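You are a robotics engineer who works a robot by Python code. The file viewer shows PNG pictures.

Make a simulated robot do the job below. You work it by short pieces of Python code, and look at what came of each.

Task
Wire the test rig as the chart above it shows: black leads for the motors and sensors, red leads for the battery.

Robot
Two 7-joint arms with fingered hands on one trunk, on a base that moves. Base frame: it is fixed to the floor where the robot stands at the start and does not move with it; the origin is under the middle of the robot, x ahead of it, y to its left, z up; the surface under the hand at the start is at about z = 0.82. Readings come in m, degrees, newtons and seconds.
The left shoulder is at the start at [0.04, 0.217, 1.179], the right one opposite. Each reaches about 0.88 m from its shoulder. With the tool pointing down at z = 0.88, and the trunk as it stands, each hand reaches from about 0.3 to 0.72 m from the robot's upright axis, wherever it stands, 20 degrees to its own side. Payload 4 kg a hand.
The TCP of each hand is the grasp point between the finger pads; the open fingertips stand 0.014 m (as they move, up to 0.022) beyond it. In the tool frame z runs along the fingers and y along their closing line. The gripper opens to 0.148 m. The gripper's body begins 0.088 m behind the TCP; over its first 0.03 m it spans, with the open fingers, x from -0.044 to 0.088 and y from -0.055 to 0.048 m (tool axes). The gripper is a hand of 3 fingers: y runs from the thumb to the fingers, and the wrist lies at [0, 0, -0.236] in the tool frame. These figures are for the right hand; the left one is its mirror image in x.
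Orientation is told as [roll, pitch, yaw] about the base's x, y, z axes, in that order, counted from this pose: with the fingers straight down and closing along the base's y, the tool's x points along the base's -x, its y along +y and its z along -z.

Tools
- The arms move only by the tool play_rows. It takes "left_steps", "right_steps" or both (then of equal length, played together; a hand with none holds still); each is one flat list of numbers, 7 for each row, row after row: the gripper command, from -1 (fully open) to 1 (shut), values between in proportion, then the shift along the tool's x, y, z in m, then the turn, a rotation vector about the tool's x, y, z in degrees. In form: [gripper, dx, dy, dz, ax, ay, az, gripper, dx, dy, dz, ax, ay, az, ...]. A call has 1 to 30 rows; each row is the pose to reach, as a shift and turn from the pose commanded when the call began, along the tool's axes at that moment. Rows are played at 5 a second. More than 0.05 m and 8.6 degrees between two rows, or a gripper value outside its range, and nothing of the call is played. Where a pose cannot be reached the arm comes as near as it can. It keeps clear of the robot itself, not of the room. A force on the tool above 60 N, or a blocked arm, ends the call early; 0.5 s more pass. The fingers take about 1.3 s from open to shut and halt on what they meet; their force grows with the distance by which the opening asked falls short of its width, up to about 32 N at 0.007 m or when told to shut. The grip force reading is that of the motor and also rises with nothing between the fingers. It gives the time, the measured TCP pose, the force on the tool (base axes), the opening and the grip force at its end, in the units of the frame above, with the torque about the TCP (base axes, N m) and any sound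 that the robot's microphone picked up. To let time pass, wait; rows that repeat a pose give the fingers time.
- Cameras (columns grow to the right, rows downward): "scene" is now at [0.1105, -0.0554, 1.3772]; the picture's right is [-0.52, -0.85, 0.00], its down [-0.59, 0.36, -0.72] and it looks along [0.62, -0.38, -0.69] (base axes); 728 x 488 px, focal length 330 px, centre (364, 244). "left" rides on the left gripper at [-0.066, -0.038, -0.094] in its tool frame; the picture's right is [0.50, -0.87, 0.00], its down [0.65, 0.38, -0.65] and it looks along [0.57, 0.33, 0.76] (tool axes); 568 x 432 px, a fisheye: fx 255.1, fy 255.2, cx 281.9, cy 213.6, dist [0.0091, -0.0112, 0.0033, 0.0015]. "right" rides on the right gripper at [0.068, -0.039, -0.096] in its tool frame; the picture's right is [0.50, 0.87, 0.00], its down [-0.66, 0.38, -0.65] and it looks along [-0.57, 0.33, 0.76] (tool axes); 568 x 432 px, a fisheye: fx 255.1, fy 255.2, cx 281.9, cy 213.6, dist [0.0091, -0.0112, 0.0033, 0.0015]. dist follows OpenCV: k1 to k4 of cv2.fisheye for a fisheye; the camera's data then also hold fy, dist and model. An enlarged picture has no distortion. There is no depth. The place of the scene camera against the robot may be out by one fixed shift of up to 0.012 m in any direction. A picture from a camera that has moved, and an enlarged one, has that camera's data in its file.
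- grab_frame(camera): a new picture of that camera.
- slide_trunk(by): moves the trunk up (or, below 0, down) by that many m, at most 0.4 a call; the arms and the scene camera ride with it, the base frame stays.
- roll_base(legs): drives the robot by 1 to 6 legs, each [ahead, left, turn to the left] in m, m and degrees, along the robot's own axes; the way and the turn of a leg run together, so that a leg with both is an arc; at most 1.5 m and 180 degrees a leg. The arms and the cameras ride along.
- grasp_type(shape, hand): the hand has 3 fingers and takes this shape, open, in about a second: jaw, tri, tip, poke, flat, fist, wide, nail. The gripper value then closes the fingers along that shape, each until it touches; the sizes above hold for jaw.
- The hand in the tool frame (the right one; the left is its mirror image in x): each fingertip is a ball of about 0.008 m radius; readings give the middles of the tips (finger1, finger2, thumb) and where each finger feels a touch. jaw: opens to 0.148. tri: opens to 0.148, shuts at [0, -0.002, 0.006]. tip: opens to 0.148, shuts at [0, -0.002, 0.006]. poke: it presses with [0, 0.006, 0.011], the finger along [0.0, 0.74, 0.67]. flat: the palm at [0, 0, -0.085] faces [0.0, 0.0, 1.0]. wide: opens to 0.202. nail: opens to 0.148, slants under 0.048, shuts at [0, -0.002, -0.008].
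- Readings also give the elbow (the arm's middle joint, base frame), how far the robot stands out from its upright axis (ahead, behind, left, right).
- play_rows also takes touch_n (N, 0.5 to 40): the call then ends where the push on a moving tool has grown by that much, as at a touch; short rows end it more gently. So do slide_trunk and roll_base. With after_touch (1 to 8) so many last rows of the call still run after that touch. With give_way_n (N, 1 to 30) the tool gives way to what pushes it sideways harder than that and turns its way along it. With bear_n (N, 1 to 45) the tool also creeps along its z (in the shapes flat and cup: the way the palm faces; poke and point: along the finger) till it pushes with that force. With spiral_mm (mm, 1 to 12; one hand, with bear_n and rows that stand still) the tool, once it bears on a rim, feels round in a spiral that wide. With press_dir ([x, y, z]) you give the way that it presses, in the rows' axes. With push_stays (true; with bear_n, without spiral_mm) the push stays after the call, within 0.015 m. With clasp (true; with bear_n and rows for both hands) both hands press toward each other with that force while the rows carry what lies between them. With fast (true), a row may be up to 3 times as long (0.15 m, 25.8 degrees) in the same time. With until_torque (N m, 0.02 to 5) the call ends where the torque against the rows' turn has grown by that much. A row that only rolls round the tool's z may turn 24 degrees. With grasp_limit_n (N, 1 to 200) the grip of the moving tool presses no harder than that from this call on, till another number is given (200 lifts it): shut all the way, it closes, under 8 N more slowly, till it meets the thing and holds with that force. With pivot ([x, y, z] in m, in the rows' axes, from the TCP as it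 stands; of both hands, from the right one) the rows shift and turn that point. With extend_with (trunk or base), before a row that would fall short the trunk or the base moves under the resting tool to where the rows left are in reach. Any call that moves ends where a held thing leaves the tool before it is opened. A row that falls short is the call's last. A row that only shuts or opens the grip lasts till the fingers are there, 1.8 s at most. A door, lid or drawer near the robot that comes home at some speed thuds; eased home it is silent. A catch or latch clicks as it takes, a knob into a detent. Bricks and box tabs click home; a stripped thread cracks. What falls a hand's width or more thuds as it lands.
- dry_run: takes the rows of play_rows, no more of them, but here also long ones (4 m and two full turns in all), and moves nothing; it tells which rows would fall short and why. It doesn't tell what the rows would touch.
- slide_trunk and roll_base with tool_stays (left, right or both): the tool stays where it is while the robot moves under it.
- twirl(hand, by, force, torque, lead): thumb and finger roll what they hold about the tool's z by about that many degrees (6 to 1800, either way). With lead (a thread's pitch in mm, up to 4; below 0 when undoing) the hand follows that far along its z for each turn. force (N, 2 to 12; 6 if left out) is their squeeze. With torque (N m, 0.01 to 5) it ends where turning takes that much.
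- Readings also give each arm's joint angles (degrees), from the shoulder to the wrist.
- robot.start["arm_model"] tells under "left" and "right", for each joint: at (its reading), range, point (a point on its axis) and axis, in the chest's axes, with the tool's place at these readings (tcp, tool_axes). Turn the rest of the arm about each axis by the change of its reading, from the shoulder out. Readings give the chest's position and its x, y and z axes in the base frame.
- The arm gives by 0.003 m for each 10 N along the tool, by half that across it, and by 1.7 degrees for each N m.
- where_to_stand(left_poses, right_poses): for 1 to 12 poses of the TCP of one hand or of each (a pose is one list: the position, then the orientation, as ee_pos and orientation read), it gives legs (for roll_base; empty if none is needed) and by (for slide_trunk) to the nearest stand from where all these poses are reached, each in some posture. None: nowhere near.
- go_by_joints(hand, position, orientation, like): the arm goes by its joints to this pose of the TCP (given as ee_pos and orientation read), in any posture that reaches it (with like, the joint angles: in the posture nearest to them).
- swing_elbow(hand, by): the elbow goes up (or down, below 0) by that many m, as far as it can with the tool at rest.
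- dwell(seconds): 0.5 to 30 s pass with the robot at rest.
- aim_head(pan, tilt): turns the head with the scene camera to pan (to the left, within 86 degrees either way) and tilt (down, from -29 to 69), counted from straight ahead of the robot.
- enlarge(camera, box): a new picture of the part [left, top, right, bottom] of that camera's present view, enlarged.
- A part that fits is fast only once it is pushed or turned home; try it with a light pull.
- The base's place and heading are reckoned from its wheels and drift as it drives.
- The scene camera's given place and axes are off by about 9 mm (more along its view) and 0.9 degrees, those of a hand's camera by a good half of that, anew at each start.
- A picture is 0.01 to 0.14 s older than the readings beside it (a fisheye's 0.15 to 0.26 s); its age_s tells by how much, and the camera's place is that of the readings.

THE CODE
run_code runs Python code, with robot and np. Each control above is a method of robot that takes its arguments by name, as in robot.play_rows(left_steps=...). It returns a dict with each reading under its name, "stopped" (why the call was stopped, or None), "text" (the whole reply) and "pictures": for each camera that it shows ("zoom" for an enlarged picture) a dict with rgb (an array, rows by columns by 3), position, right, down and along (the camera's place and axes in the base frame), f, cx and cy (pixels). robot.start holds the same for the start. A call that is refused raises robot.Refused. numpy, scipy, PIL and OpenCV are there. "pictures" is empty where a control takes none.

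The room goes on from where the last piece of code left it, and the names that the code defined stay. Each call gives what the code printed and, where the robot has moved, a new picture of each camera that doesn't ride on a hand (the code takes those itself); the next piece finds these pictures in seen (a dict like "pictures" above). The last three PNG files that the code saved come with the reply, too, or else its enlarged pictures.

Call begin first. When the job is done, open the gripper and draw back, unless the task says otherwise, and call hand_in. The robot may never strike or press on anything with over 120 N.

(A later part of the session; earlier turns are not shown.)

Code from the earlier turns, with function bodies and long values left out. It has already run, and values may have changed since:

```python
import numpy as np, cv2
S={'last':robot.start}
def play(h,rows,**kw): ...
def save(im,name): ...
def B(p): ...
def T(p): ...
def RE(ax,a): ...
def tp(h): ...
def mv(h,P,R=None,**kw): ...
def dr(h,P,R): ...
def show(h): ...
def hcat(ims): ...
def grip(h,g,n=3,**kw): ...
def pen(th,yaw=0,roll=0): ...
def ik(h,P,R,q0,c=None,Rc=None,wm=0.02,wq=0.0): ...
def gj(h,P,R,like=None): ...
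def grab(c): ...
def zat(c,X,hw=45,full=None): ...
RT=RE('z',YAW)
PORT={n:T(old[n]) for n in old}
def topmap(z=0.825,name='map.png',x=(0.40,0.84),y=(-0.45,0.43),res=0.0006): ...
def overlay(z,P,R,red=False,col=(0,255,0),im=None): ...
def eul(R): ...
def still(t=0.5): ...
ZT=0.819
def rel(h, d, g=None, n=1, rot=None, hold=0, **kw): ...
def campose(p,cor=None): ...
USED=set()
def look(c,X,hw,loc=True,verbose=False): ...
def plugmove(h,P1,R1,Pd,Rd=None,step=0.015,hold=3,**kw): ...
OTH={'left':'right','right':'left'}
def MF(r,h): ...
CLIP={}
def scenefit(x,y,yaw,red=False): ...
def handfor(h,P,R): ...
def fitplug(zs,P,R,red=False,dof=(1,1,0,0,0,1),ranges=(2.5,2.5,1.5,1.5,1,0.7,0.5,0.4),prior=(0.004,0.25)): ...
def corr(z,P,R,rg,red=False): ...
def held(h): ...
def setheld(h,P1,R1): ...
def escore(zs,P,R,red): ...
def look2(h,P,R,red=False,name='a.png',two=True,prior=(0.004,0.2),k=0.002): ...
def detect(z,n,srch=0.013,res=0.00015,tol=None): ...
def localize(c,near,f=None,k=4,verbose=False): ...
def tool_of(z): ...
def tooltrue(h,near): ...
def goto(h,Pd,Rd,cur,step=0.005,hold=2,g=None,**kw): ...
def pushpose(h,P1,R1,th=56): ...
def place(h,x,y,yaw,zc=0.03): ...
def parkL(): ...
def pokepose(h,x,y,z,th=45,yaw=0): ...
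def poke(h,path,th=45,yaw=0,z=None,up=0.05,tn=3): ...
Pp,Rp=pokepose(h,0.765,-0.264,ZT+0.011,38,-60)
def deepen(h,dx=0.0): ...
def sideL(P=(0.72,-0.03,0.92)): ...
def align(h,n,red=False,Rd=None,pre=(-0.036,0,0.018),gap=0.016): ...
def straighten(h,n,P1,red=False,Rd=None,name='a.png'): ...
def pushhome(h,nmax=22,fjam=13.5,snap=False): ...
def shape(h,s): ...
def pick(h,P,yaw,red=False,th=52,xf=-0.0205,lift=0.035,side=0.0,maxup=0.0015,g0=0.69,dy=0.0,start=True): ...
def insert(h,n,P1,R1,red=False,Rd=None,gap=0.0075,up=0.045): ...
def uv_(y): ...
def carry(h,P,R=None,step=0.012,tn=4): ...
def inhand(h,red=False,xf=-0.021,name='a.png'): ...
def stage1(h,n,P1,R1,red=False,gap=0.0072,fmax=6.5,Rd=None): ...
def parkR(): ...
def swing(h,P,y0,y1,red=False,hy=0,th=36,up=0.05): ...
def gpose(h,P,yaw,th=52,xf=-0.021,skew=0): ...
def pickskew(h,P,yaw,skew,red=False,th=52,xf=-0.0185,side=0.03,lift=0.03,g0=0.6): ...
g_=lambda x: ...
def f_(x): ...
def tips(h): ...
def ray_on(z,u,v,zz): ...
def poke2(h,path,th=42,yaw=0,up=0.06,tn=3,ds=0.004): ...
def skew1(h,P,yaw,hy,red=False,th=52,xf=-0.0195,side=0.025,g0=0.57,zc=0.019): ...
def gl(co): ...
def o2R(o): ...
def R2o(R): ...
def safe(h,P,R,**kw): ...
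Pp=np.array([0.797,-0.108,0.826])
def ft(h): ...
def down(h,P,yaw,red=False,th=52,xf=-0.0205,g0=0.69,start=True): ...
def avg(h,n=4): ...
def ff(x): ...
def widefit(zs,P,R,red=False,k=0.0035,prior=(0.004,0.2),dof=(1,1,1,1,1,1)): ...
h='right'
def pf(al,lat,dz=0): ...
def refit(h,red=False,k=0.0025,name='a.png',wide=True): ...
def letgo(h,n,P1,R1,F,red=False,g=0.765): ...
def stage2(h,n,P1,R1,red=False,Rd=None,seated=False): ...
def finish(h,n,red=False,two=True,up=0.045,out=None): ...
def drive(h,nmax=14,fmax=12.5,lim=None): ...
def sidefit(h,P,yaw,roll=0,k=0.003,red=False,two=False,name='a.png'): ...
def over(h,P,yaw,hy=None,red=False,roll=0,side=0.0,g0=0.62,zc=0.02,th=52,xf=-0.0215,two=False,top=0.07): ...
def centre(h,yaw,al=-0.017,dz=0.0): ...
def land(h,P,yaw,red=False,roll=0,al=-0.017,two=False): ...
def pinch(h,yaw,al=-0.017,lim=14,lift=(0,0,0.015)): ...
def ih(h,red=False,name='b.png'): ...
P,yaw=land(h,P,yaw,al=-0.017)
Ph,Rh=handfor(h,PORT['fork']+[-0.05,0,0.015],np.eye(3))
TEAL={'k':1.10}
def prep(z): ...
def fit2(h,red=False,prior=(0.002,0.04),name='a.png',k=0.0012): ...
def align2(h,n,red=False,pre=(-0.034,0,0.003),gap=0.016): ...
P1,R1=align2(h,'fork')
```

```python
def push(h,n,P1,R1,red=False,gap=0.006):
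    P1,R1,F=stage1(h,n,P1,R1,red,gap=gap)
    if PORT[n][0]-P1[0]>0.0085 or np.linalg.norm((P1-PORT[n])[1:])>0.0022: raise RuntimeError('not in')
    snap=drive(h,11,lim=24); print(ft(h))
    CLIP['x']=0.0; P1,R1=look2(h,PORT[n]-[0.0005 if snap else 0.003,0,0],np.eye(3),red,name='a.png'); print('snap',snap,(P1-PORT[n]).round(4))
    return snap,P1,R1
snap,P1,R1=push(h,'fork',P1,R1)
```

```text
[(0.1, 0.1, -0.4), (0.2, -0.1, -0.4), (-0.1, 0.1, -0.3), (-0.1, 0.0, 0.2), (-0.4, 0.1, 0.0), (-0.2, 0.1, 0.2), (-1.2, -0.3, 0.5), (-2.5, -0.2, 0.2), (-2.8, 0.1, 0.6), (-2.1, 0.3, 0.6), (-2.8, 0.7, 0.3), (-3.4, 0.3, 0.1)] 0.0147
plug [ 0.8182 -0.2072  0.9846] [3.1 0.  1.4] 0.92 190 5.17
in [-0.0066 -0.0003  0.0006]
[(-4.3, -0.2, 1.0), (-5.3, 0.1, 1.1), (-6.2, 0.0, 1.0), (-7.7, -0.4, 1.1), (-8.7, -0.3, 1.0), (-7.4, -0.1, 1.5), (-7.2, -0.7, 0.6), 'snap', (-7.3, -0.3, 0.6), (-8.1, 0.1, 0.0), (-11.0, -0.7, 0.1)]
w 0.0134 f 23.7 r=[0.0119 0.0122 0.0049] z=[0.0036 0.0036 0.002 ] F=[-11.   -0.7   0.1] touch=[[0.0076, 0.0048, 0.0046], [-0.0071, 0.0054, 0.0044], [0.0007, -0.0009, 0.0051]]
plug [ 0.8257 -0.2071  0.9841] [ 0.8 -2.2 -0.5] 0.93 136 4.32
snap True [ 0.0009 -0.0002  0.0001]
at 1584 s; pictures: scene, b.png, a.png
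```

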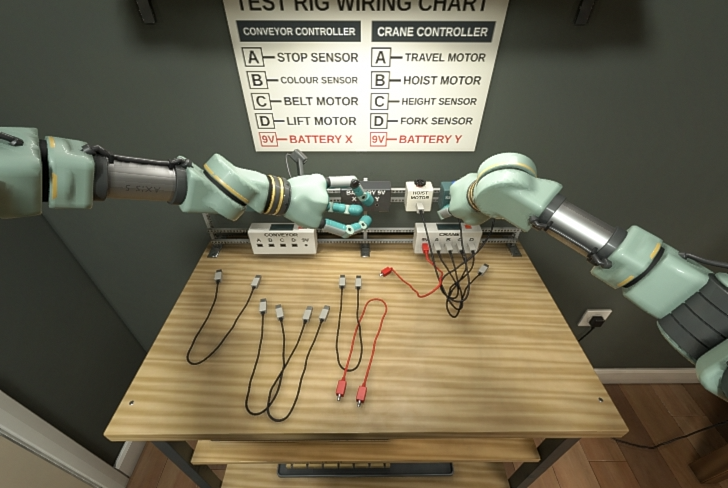

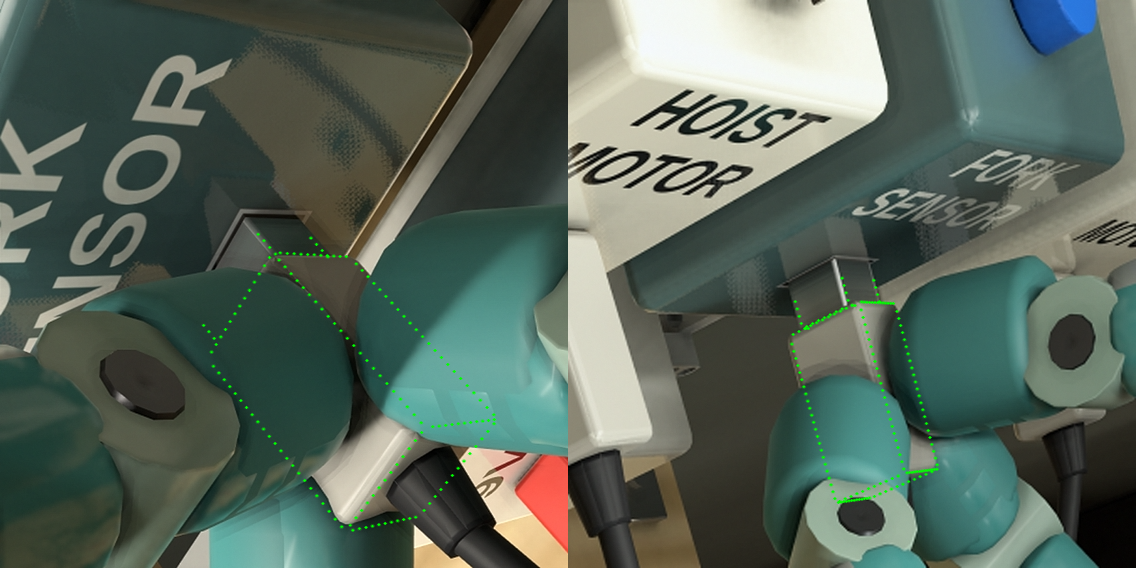

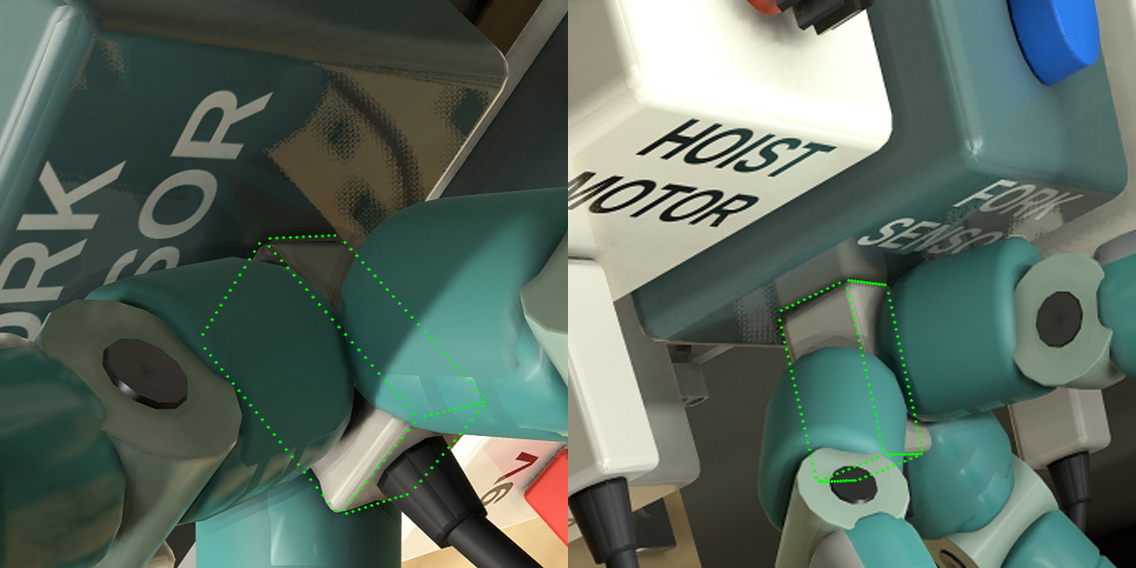

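```python
def finish(h,n,red=False,two=True,up=0.04,out=None,g=0.75):
    log=[]
    for i in range(14):
        r=rel(h,[-0.0012 if i<3 else -0.0008,0,0],hold=2); F=MF(r,h); log.append(round(float(F[0]),1))
        if r.get('heard'): log.append(r['heard'])
        if F[0]>2.0: break
    print('pull',log)
    R=tp(h)[1]; bk=R.T@np.array([-1.,0,0])
    r=play(h,[[g,*(bk*k),0,0,0] for k in (-0.0005,0.001,0.004,0.006,0.006)]); print('open',MF(r,h).round(1),r['stopped'])
    for d in ([[-0.015,0,up]] if out is None else out): r=rel(h,d,n=6,hold=2,touch_n=4); print(MF(r,h).round(1))
    USED.add(n); CLIP['x']=0.0
    P1,R1=look2(h,PORT[n],np.eye(3),red,two=two,name='b.png',k=0.001,prior=(0.002,0.05)); print(n,'gap',(P1-PORT[n]).round(4)); CLIP.clear()
finish(h,'fork'); TEAL['k']=1.10
carry(h,[0.72,-0.22,1.08],pen(56)); grip(h,0.6,3); parkR()
safe('left',[0.66,0.13,1.05],pen(62,-45)); still(0.5)
im=topmap(y=(-0.44,0.06),x=(0.54,0.86),res=0.0004)
```

```text
pull [-8.2, -5.4, -2.9, -0.4, 2.4]
open [-0.  -0.5 -0.2] None
[-0.5 -0.1  0.4]
plug [ 0.8251 -0.207   0.9838] [-2.2  0.2  0.5] 0.96 281 5.59
fork gap [ 0.0003 -0.0001 -0.0002]
carry [ 0.72 -0.22  1.08] [-0.5  0.  -0.3] 0.0189
at 1603 s; pictures: scene, b.png, map.png
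```

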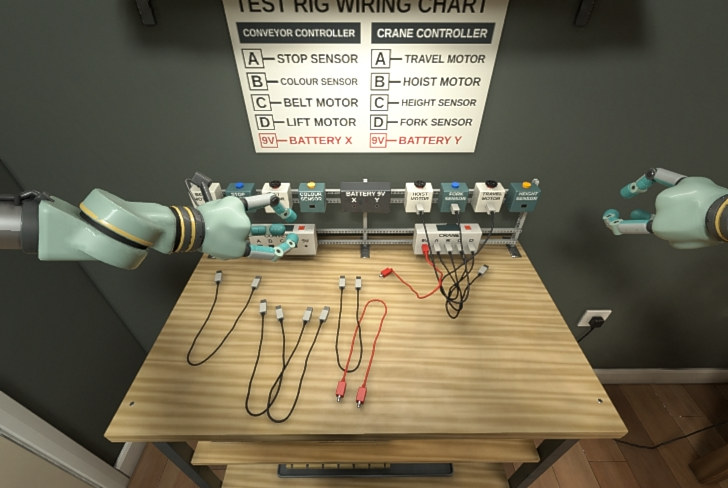

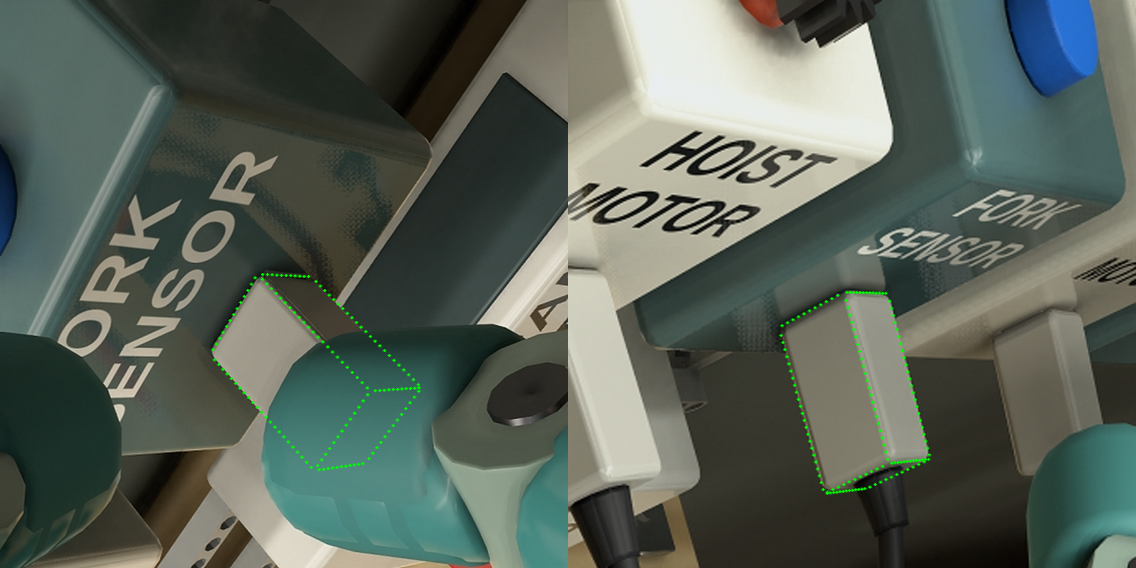

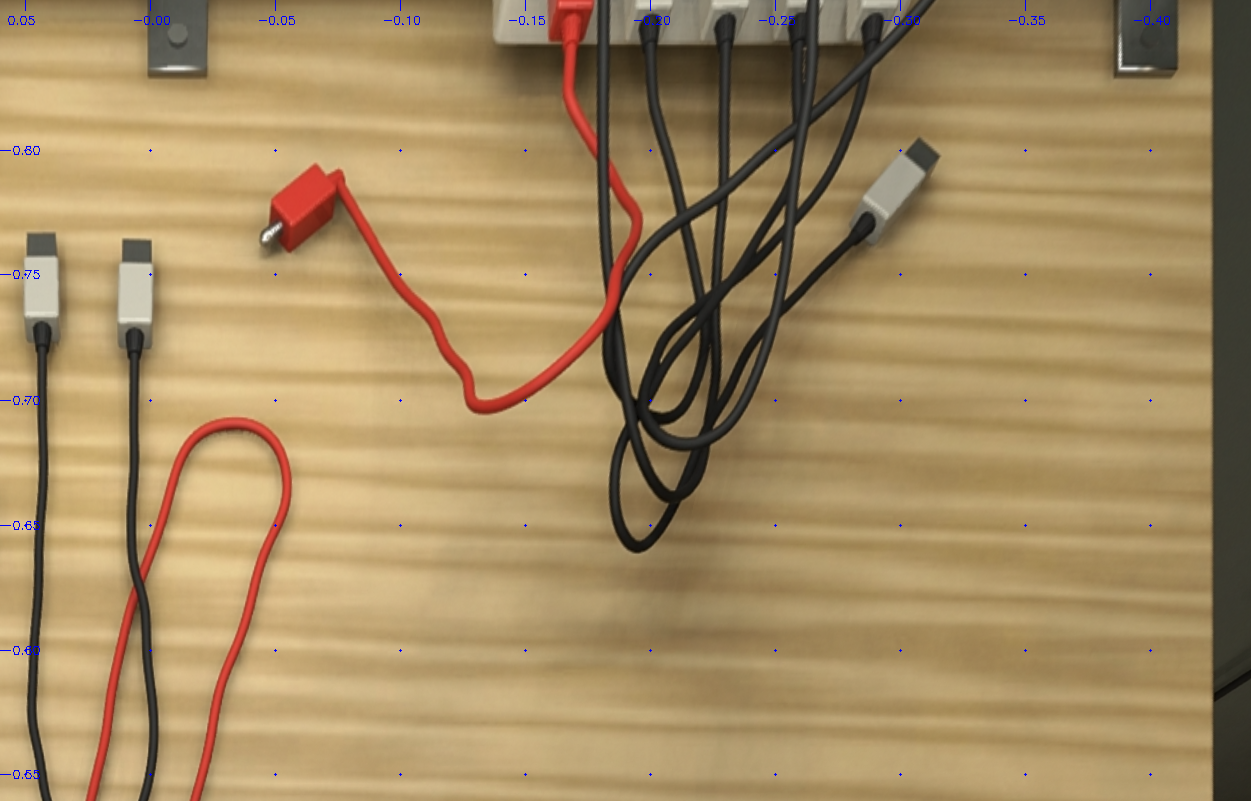

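```python
P,yaw,img=scenefit(0.785,-0.304,-37)
safe(h,[0.70,-0.40,0.98],pen(48,35)); shape(h,'poke')
hk=P[:2]-0.014*uv_(yaw)+0.0175*uv_(yaw+90); print(hk)
Pp,Rp=pokepose(h,*hk,ZT+0.009,45,42)
safe(h,Pp+[-0.03,-0.03,0.04],Rp,step=0.02); r=mv(h,Pp+[-0.001,-0.002,0.019],Rp,step=0.005,touch_n=3); still(0.6)
P,yaw=sidefit(h,P,yaw); print(tips(h).round(4),S['tt'][2])
```

```text
scene [ 0.787  -0.3052  0.825 ] [  0.    0.  -39.3] 0.97 207
Traceback (most recent call last):
  File "code176", line 2, in <module>
    safe(h,[0.70,-0.40,0.98],pen(48,35)); shape(h,'poke')
    ~~~~^^^^^^^^^^^^^^^^^^^^^^^^^^^^^^^^
  File "code141", line 4, in safe
    r=_safe(h,P,R,**kw)
  File "code43", line 7, in safe
    if 'every row' not in d: raise RuntimeError(d)
                             ^^^^^^^^^^^^^^^^^^^^^
RuntimeError: right hand would fall short: row 4, 5 (row 4: joint 7 at its end (1 is at the shoulder); short by 0.011 m and 3.0 degrees; another posture of the arm reaches the last pose; with extend_with the robot looks for a place from which the rows are in reach)
right fingertips at the last pose, as now bent (base frame): [[0.511, -0.645, 0.967], [0.502, -0.606, 0.967], [0.529, -0.619, 0.992]]
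at 1603 s; pictures: scene, 3939_zoom.png
```

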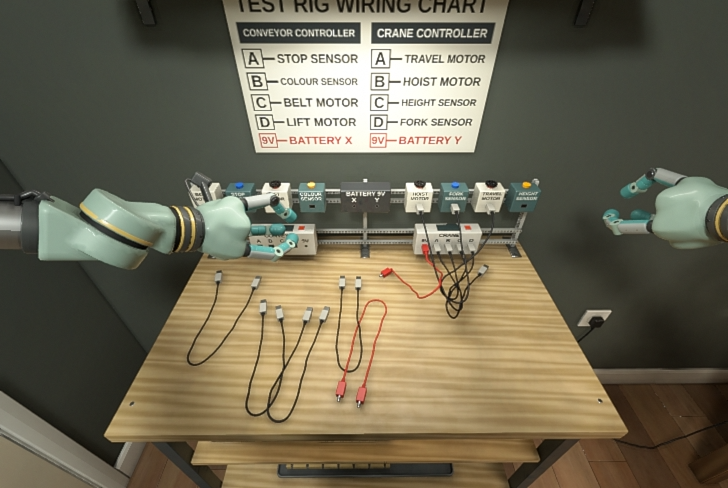

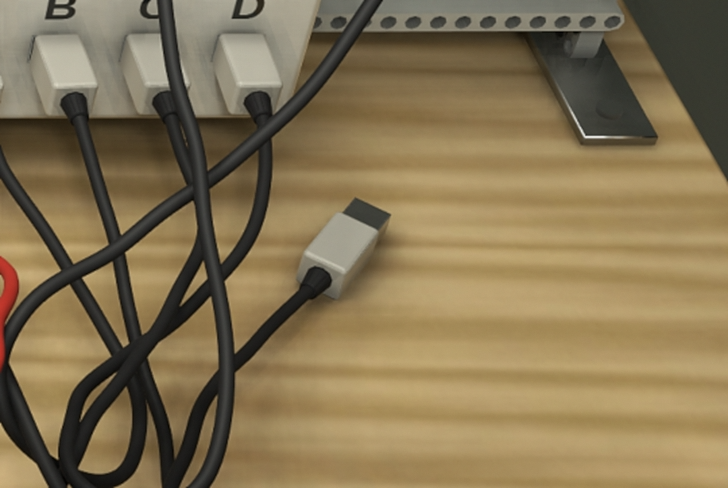

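```python
hk=P[:2]-0.014*uv_(yaw)+0.0175*uv_(yaw+90); print(hk)
for hy in (30,42):
    Pp,Rp=pokepose(h,*hk,ZT+0.009,45,hy)
    for q0 in ([70,32,-92,84,50,-33,-129],[80,70,-100,90,10,-30,-100],[90,60,-120,90,-20,-30,-70]):
        q,e,m,el=ik('right',B(Pp),RT@Rp,np.array(q0,float),wq=0.01); print(hy,q.round(0),round(e,4),round(m,1),T(el).round(2))
show(h)
print(dr(h,[0.73,-0.35,0.90],pen(45,42))[:260])
```

```text
[ 0.78727617 -0.28275359]
30 [  82.   73. -117.   82.   90.  -11. -172.] 0.076 0.0 [ 0.42 -0.44  1.16]
30 [  82.   73. -118.   82.   90.  -11. -172.] 0.076 0.0 [ 0.42 -0.44  1.16]
30 [ 67.  74. -97.  79. -85.  18. -18.] 0.0003 49.8 [ 0.41 -0.45  1.14]
42 [  74.   72. -107.   69.  -40.   28.  -73.] 0.001 40.0 [ 0.42 -0.43  1.15]
42 [ 65.  72. -94.  69. -51.  30. -67.] 0.0001 52.9 [ 0.41 -0.44  1.13]
42 [ 65.  72. -93.  69. -52.  30. -66.] 0.0 54.1 [ 0.41 -0.44  1.13]
right T pos [ 0.6608 -0.4376  1.09  ] ori [-60.3  -0.2  90. ] F [ 0.4 -1.2 -0.7] w 0.0304 gf 0.0 elbow [ 0.21 -0.57  1.16] q [64.8, 76.5, -57.0, 113.9, 65.4, -60.5, -118.3]
right hand would fall short: row 4, 5, 6 (row 4: joint 7 at its end (1 is at the shoulder); short by 0.011 m and 2.0 degrees; another posture of the arm reaches the last pose; with extend_with the robot looks for a place from which the rows are in reach)
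right
at 1603 s; pictures: scene
```

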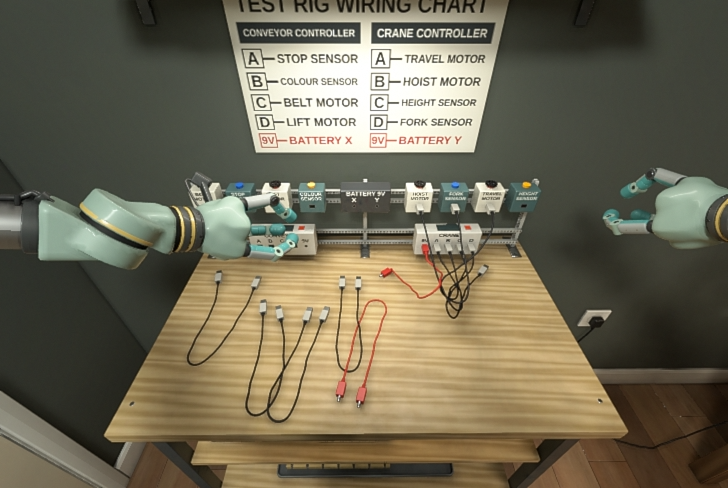

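```python
safe(h,[0.57,-0.45,1.12],pen(60,0))
q,e,m,el=ik('right',B([0.60,-0.43,1.08]),RT@pen(45,42),np.array([65,72,-93,80,-52,30,-66.]),wq=0.02); print(q.round(0),e,m)
gj(h,[0.60,-0.43,1.08],pen(45,42),like=q); show(h)
shape(h,'poke')
Pp,Rp=pokepose(h,*hk,ZT+0.009,45,42)
safe(h,Pp+[-0.07,-0.06,0.07],Rp,step=0.025); safe(h,Pp+[-0.03,-0.03,0.035],Rp,step=0.02); r=mv(h,Pp+[-0.001,-0.002,0.019],Rp,step=0.005,touch_n=3); still(0.6)
P,yaw=sidefit(h,P,yaw); print(tips(h).round(4),S['tt'][2]); show(h)
```

```text
[ 62. 114. -68.  95. -62.  62. -69.] 7.988837792953887e-05 32.793762666115214
right T pos [ 0.6004 -0.4302  1.0797] ori [-45.   -0.2 131.9] F [-0.2  0.3 -0.1] w 0.0304 gf 0.1 elbow [ 0.21 -0.57  1.17] q [79.3, 78.1, -62.8, 92.7, -91.9, 79.1, -52.7]
fit [ 0.7893 -0.3012  0.825 ] [  0.    0.  -39.8] 0.94 223 4.92 [ 0.2  0.1 -0. ]
 tips [[-0.0018, -0.0255, 0.0418], [-0.033, -0.0207, 0.0418]]
[[ 0.7716 -0.3196  0.8668]
 [ 0.7507 -0.296   0.8668]
 [ 0.7867 -0.2849  0.8468]] [-0.01235027  0.01087705  0.02177746]
right T pos [ 0.7809 -0.2886  0.8536] ori [-45.1   0.3 131.9] F [ 0.8 -0.6  0.2] w 0.0002 gf 0.1 elbow [ 0.38 -0.44  1.06] q [64.7, 40.7, -67.5, 58.5, -96.0, 53.7, -54.5]
at 1619 s; pictures: scene, a.png
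```

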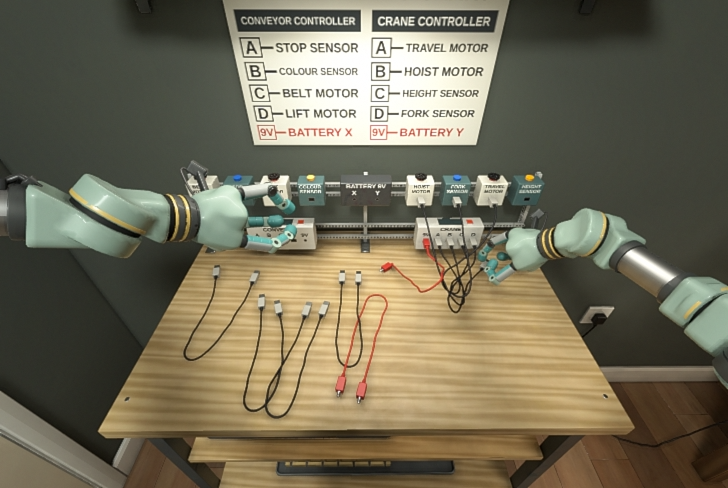

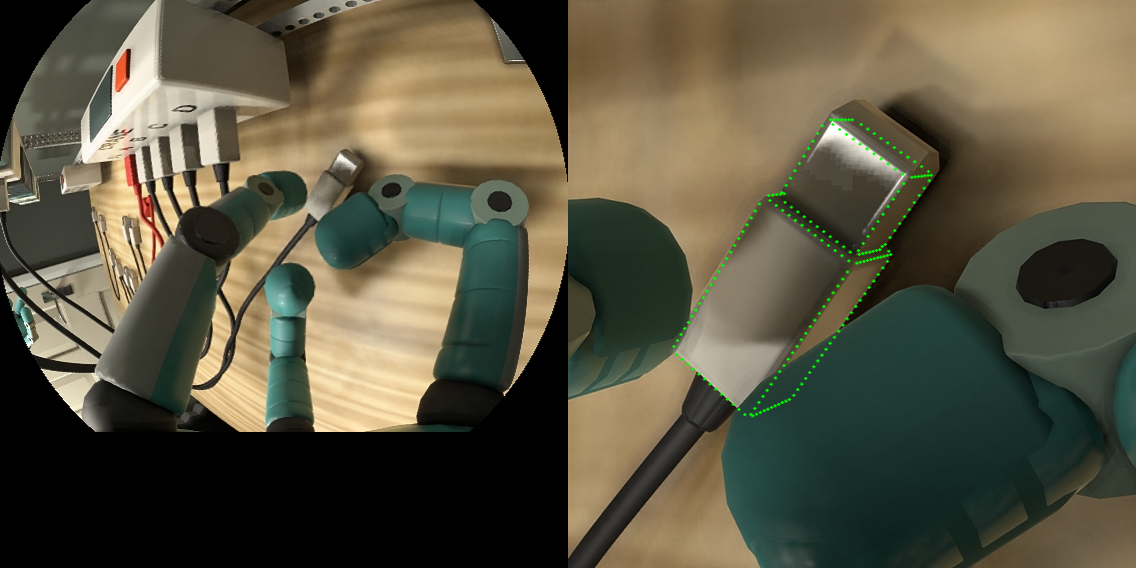

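```python
r=rel(h,pf(-0.002,0.0045,0),n=2,hold=1,touch_n=3)
r=rel(h,[0,0,-0.0195],n=8,touch_n=2.5); still(); print(tips(h)[2].round(4),ft(h))
z0=grab(h)['rgb']
r=rel(h,np.r_[0.028*uv_(-118),0],n=7,touch_n=3); r=rel(h,np.r_[0.028*uv_(-128),0],n=7,hold=1,touch_n=3); print(ft(h))
r=rel(h,np.r_[0.004*uv_(50),0.002],n=2); r=rel(h,[0,0,0.03],n=5,hold=1,touch_n=3)
still(0.6); P,yaw=sidefit(h,np.array([0.759,-0.347,0]),-55,k=0.006); save(z0,'b.png')
```

```text
[ 0.7884 -0.2816  0.8277] w 0.0002 f 0.0 r=[0.019  0.0182 0.0004] z=[-0.0324 -0.0323  0.0061] F=[-0.2 -0.2 -0. ] touch=None
w 0.0002 f 0.1 r=[0.019  0.0182 0.0004] z=[-0.0324 -0.0323  0.0061] F=[-0.3  0.4  0. ] touch=None
fit [ 0.759  -0.3476  0.825 ] [  0.    0.  -50.4] 1.0 94 2.76 [-0.1  0.1  0.2]
 tips [[0.0009, -0.0178, 0.0546], [-0.0306, -0.0189, 0.055]]
at 1629 s; pictures: scene, a.png, b.png
```

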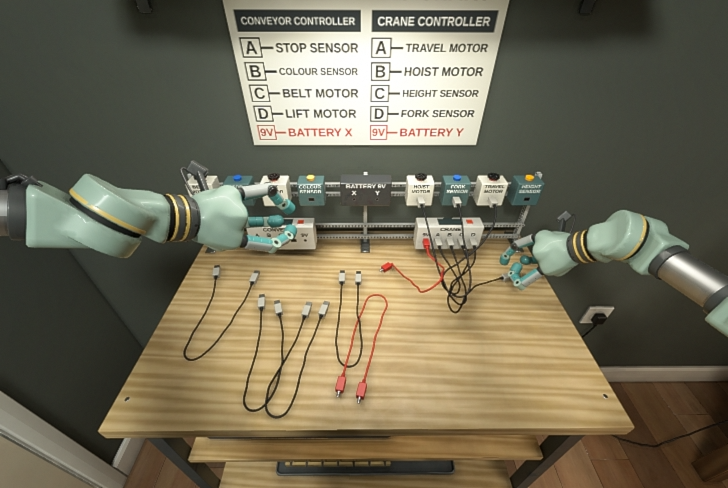

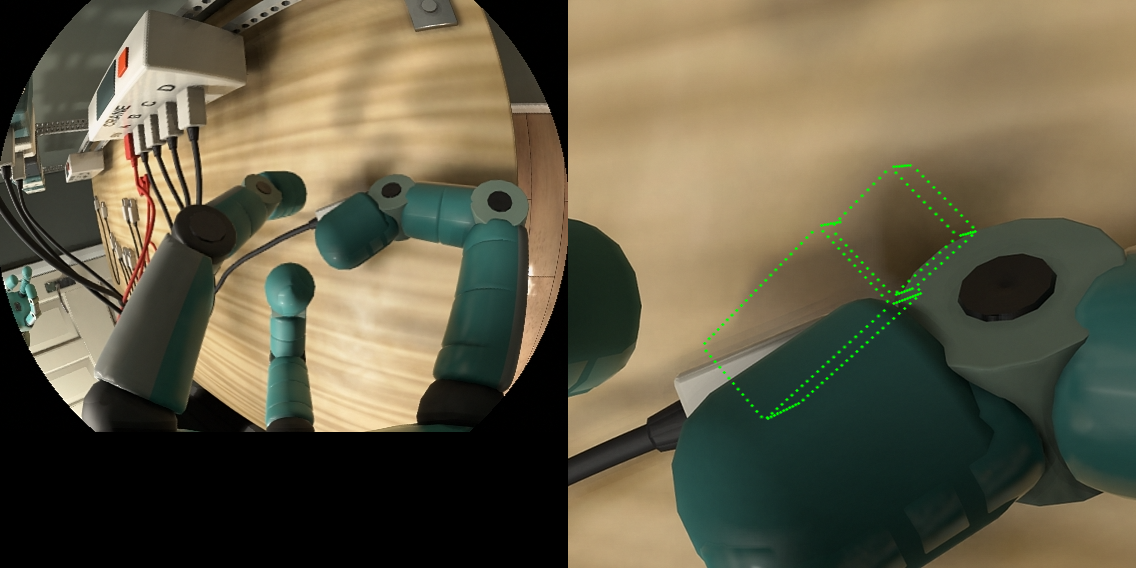

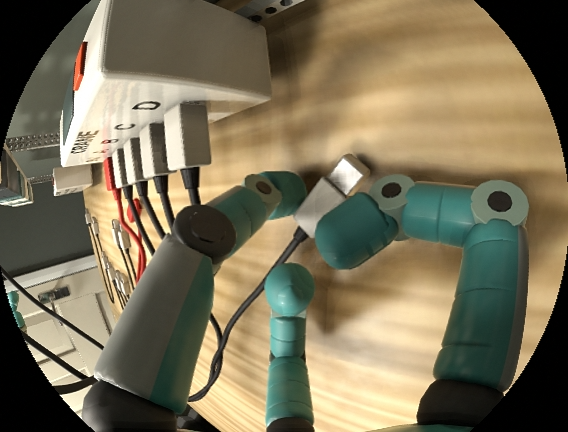

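```python
safe(h,[0.72,-0.40,0.96],pen(45,42)); still(0.5)
im=topmap(y=(-0.44,-0.10),x=(0.58,0.86),res=0.0004)
c=[scenefit(0.752,-0.352,a_) for a_ in (-70,-85)]; save(hcat([k[2] for k in c]),'a.png')
```

```text
scene [ 0.7486 -0.3479  0.825 ] [  0.    0.  -67.1] 0.8 218
scene [ 0.7541 -0.353   0.825 ] [  0.    0.  -84.5] 0.84 135
at 1631 s; pictures: scene, map.png, a.png
```

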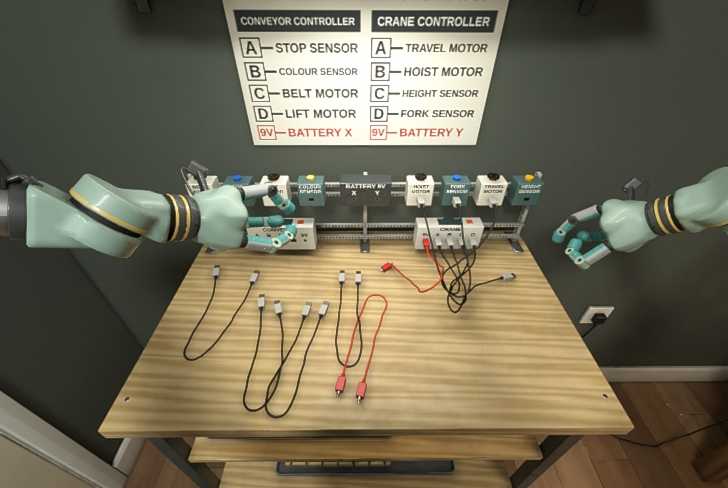

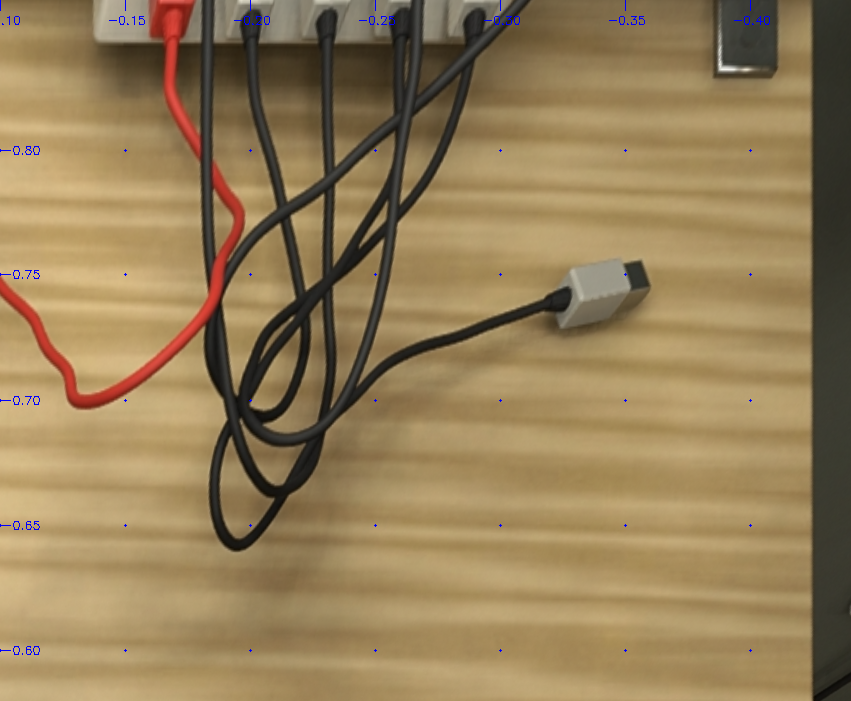

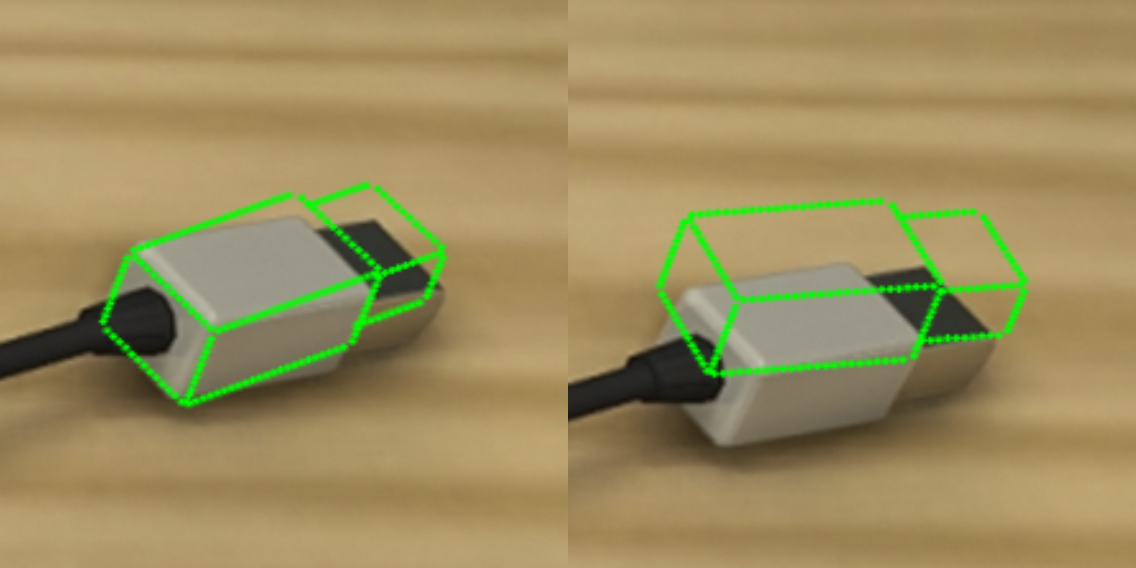

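```python
safe(h,[0.60,-0.43,1.08],pen(45,42)); shape(h,'jaw')
gj(h,[0.58,-0.45,1.12],pen(60,0),like=[64,80,-55,120,65,-60,-118]); show(h)
P=np.array([0.7445,-0.3475,0.825]); yaw=-75.
Pg,Rg=gpose(h,P,yaw,52,-0.021,-50-yaw)
safe(h,[0.69,-0.40,1.05],pen(52,-35)); safe(h,[Pg[0]-0.025,Pg[1]-0.035,0.94],Rg,step=0.02)
P,yaw=over(h,P,yaw,-50,side=-0.03,g0=0.58,zc=0.023); show(h)
z=look(h,P,55,loc=False); o_=widefit([z],P,RE('z',yaw),False,k=0.002); print(o_[0].round(4),eul(o_[1]),o_[2:]); save(overlay(z,o_[0],o_[1]),'b.png')
```

```text
right T pos [ 0.5798 -0.4508  1.1195] ori [-59.7   0.1  89.8] F [-0.2 -0.1  0. ] w 0.0289 gf 0.0 elbow [ 0.14 -0.59  1.18] q [68.1, 89.4, -54.0, 125.4, 76.5, -63.6, -117.5]
fit [ 0.7446 -0.3445  0.825 ] [  0.    0.  -76.9] 0.96 152 5.14 [-0.  -0.  -0.1]
 tips [[-0.011, -0.0197, 0.0239], [-0.0297, 0.0164, 0.0227]]
right T pos [ 0.7399 -0.3236  0.8638] ori [-51.9   0.1  39.9] F [ 0.3 -0.6  0.2] w 0.0288 gf 0.0 elbow [ 0.41 -0.37  1.03] q [62.9, 28.1, -73.0, 79.9, 53.7, -117.2, -45.1]
[ 0.745  -0.3453  0.8248] [ -2.8  -3.9 -79.2] (0.9142857142857143, 175, np.float32(5.178893))
at 1654 s; pictures: scene, a.png, b.png
```

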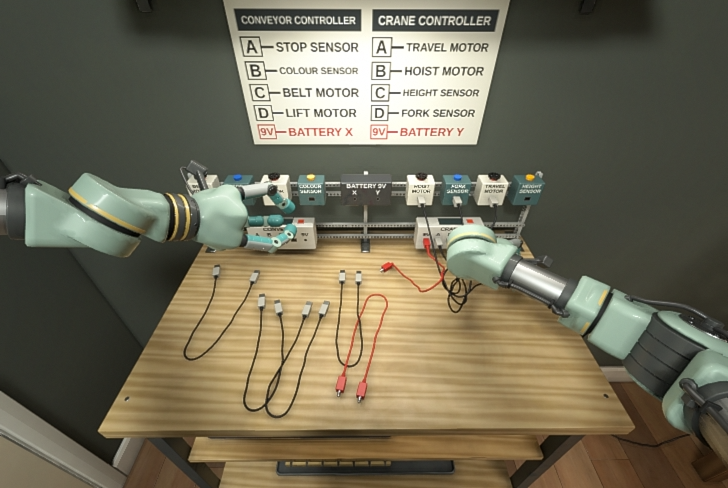

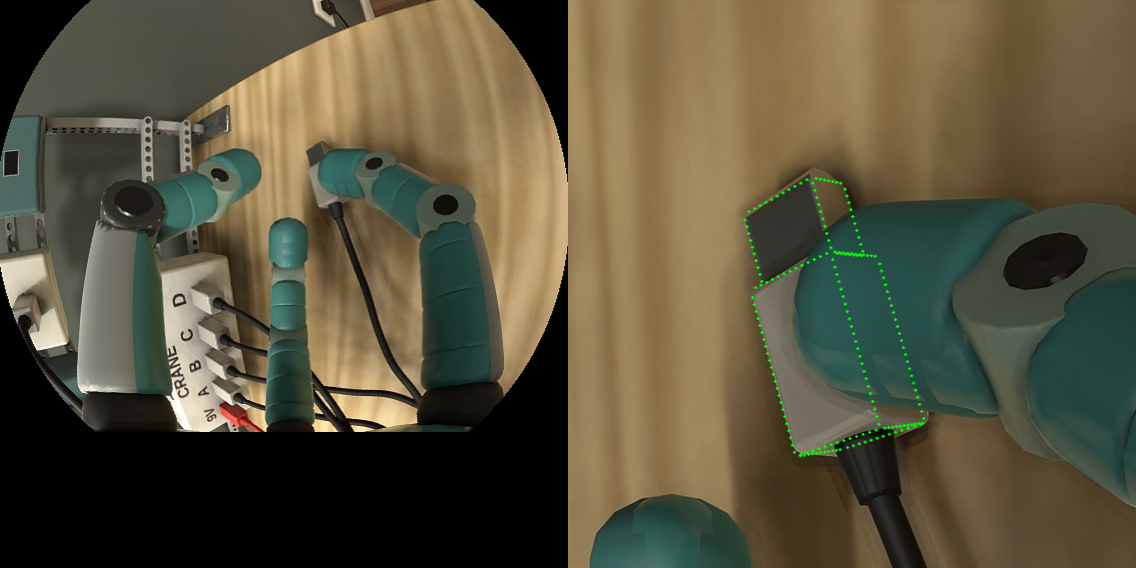

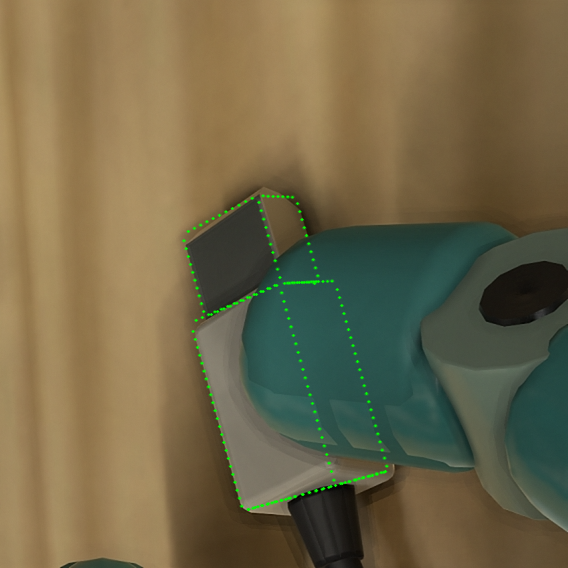

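```python
def land(h,P,yaw,red=False,roll=0,al=-0.017,two=False):
    centre(h,yaw,al)
    for i in range(3):
        dz=((tips(h)-P)[:2,2]).mean()
        r=rel(h,[0,0,-dz-0.002],n=max(3,int(dz/0.0025)),touch_n=2.2); still()
        if not r['stopped'] or MF(S['last'],h)[2]>0.8 or ((tips(h)-P)[:2,2]).mean()<0.002: break
    return sidefit(h,P,yaw,roll,k=0.002,red=red,two=two)
r=rel(h,pf(0.003,0,0),n=3,rot=[0,0,-7],hold=1,touch_n=3); still(0.5); P,yaw=sidefit(h,P,yaw)
P,yaw=land(h,P,yaw,al=-0.017); print(ft(h))
pinch(h,yaw,al=-0.017); ih(h)
```

```text
fit [ 0.7444 -0.3444  0.825 ] [  0.    0.  -76.4] 0.95 153 5.02 [-0.2  0.2  0.4]
 tips [[-0.0101, -0.0206, 0.0221], [-0.0241, 0.0176, 0.0208]]
STOP stopped in row 9 (right hand): the force on the tool changed by as much as was asked; the commanded pose now lies on the row's line, as far along as the tool got
fit [ 0.7444 -0.345   0.825 ] [  0.    0.  -76.7] 0.81 241 4.83 [-0.4 -0.1  0.7]
 tips [[-0.0097, -0.0206, -0.0006], [-0.0237, 0.0174, 0.0006]]
w 0.0301 f 0.0 r=[0.0241 0.0231 0.0228] z=[0.0066 0.0057 0.0061] F=[-0.4 -0.1  0.7] touch=[[0.0226, 0.019, 0.0111], [-0.0229, 0.0185, 0.0113], None]
STOP stopped in row 6 (right hand): the force on the tool changed by as much as was asked; the commanded pose now lies on the row's line, as far along as the tool got
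w 0.0204 f 0.0 r=[0.0181 0.0177 0.0174] z=[0.0056 0.0061 0.0058] F=[-0.   0.2  0.8] touch=[None, [-0.0174, 0.0153, 0.0105], None]
STOP stopped in row 6 (right hand): the held thing left the tool; the commanded pose is now the measured one
STOP stopped in row 4 (right hand): the force on the tool changed by as much as was asked; the commanded pose now lies on the row's line, as far along as the tool got
w 0.0157 f 0.0 r=[0.0162 0.0158 0.0157] z=[0.0057 0.0059 0.0064] F=[-0.1 -0.   0.3] touch=[[0.0089, 0.0096, 0.0076], [-0.0079, 0.0088, 0.0062], None]
w 0.0137 f 14.1 r=[0.012  0.0125 0.0086] z=[0.0045 0.004  0.0031] F=[0.2 0.2 0.2] touch=[[0.007, 0.0028, 0.0057], [-0.0064, 0.0039, 0.0032], [0.0002, -0.0033, 0.0049]]
w 0.0137 f 13.8 r=[0.012  0.0125 0.0086] z=[0.0045 0.004  0.0031] F=[ 0.1 -0.1 -0.2] touch=[[0.0066, 0.0031, 0.0053], [-0.0066, 0.0046, 0.0043], [0.0003, -0.003, 0.0051]]
w 0.0137 f 14.4 r=[0.012  0.0125 0.0086] z=[0.0045 0.004  0.0031] F=[ 0.3 -0.3 -0.2] touch=[[0.0069, 0.0031, 0.0051], [-0.007, 0.0039, 0.004], [0.0001, -0.0034, 0.0049]]
0.86 120 4.68 inhand [ 0.02   -0.0011 -0.011 ] [-2.6 -1.2 -5.2]
at 1674 s; pictures: scene, a.png, b.png
```

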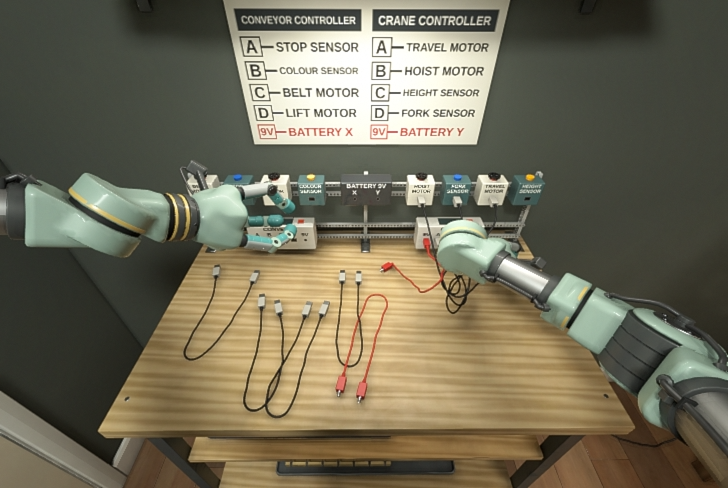

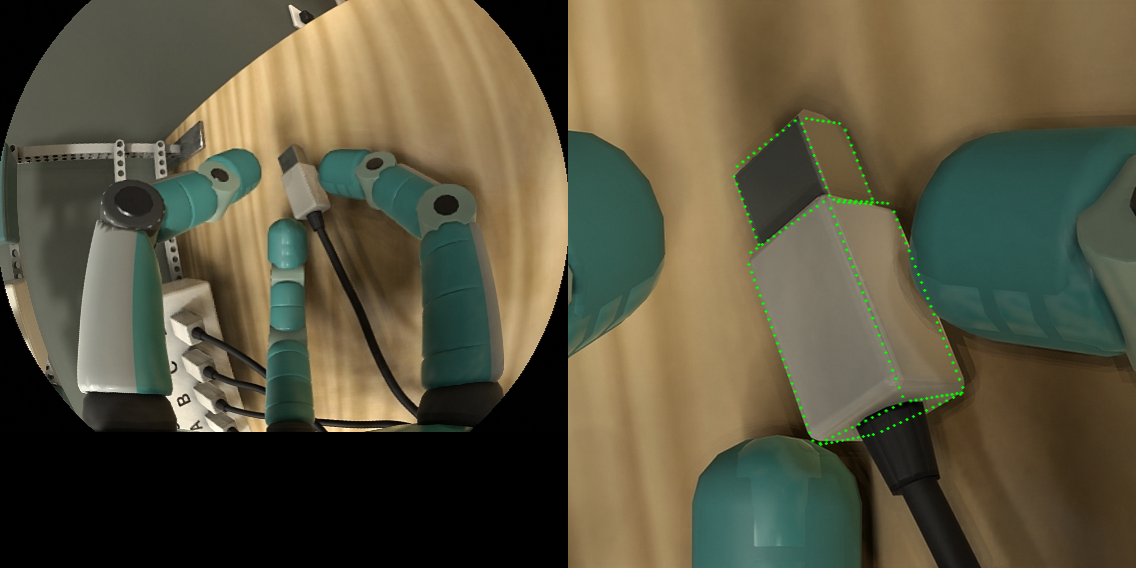

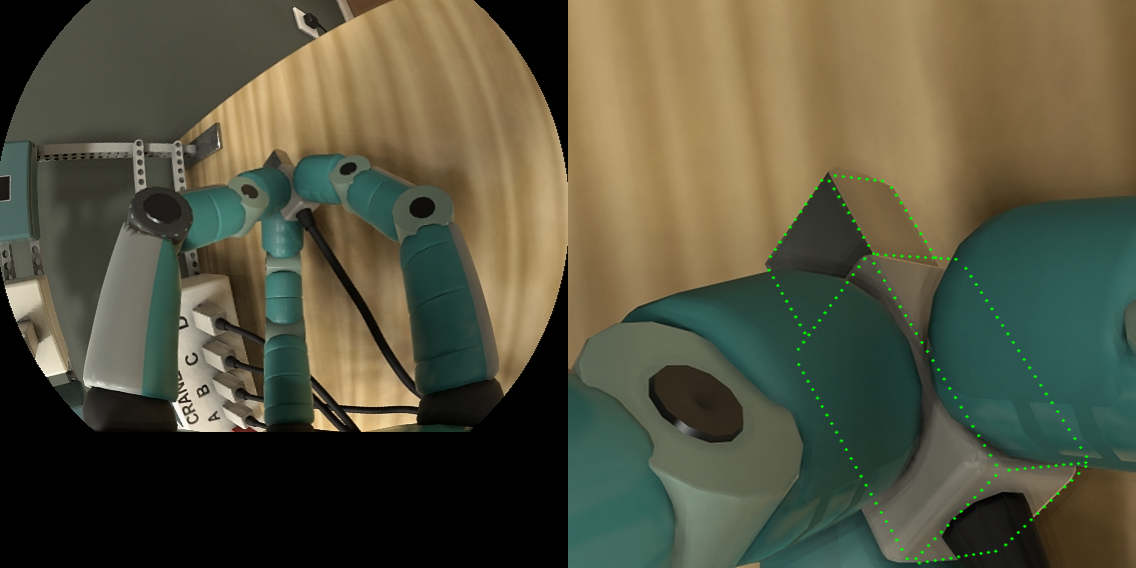

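```python
for yy in (-0.12,-0.09,-0.06):
    if 'every row' in dr('left',[0.72,yy,1.06],pen(65,-65)): break
print(yy); safe('left',[0.70,0.03,1.07],pen(65,-60)); safe('left',[0.72,yy,1.06],pen(65,-65))
carry(h,[0.728,-0.35,0.89],pen(53,-45),step=0.008,tn=3); print(ft(h))
carry(h,[0.73,-0.355,0.95],pen(55,-25),step=0.008,tn=3); print(ft(h))
carry(h,[0.74,-0.36,0.99],pen(55,-8),step=0.006,tn=3); print(ft(h))
P1,R1=fit2(h,prior=(0.003,0.08),k=0.002); show(h)
save(hcat([grab(h)['rgb'],zat('scene',[0.70,-0.25,0.9],75)['rgb']]),'b.png')
```

```text
-0.12
carry [ 0.728 -0.35   0.89 ] [-1.3  0.4  0. ] 0.0137
w 0.0137 f 14.2 r=[0.012  0.0125 0.0086] z=[0.0045 0.004  0.0031] F=[-1.3  0.4  0. ] touch=[[0.0074, 0.0025, 0.005], [-0.0067, 0.0035, 0.0038], [-0.0005, -0.003, 0.0047]]
carry [ 0.73  -0.355  0.95 ] [-0.7  0.6  0. ] 0.0132
w 0.0132 f 14.0 r=[0.012  0.0118 0.0086] z=[0.0045 0.0044 0.0031] F=[-0.7  0.6  0. ] touch=[[0.0069, 0.0025, 0.005], [-0.0069, 0.0035, 0.0046], [0.0003, -0.0029, 0.0054]]
carry [ 0.74 -0.36  0.99] [0.1 0.8 0.1] 0.0132
w 0.0132 f 14.1 r=[0.012  0.0118 0.0086] z=[0.0045 0.0044 0.002 ] F=[0.1 0.8 0.1] touch=[[0.0063, 0.0029, 0.0046], [-0.0077, 0.004, 0.0042], [-0.0007, -0.0029, 0.0051]]
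plug [ 0.7592 -0.3668  0.9806] [  0.2   2.6 -15. ] 0.83 256 [4.9, 4.7] inhand [ 0.0192 -0.0017 -0.0097] [ 0.1  1.3 -7. ]
right T pos [ 0.7396 -0.362   0.9909] ori [-54.6  -0.3  82. ] F [0.1 0.8 0.1] w 0.0132 gf 14.1 elbow [ 0.32 -0.51  1.11] q [71.7, 55.6, -71.8, 102.8, 55.0, -74.6, -97.1]
at 1687 s; pictures: scene, a.png, b.png
```

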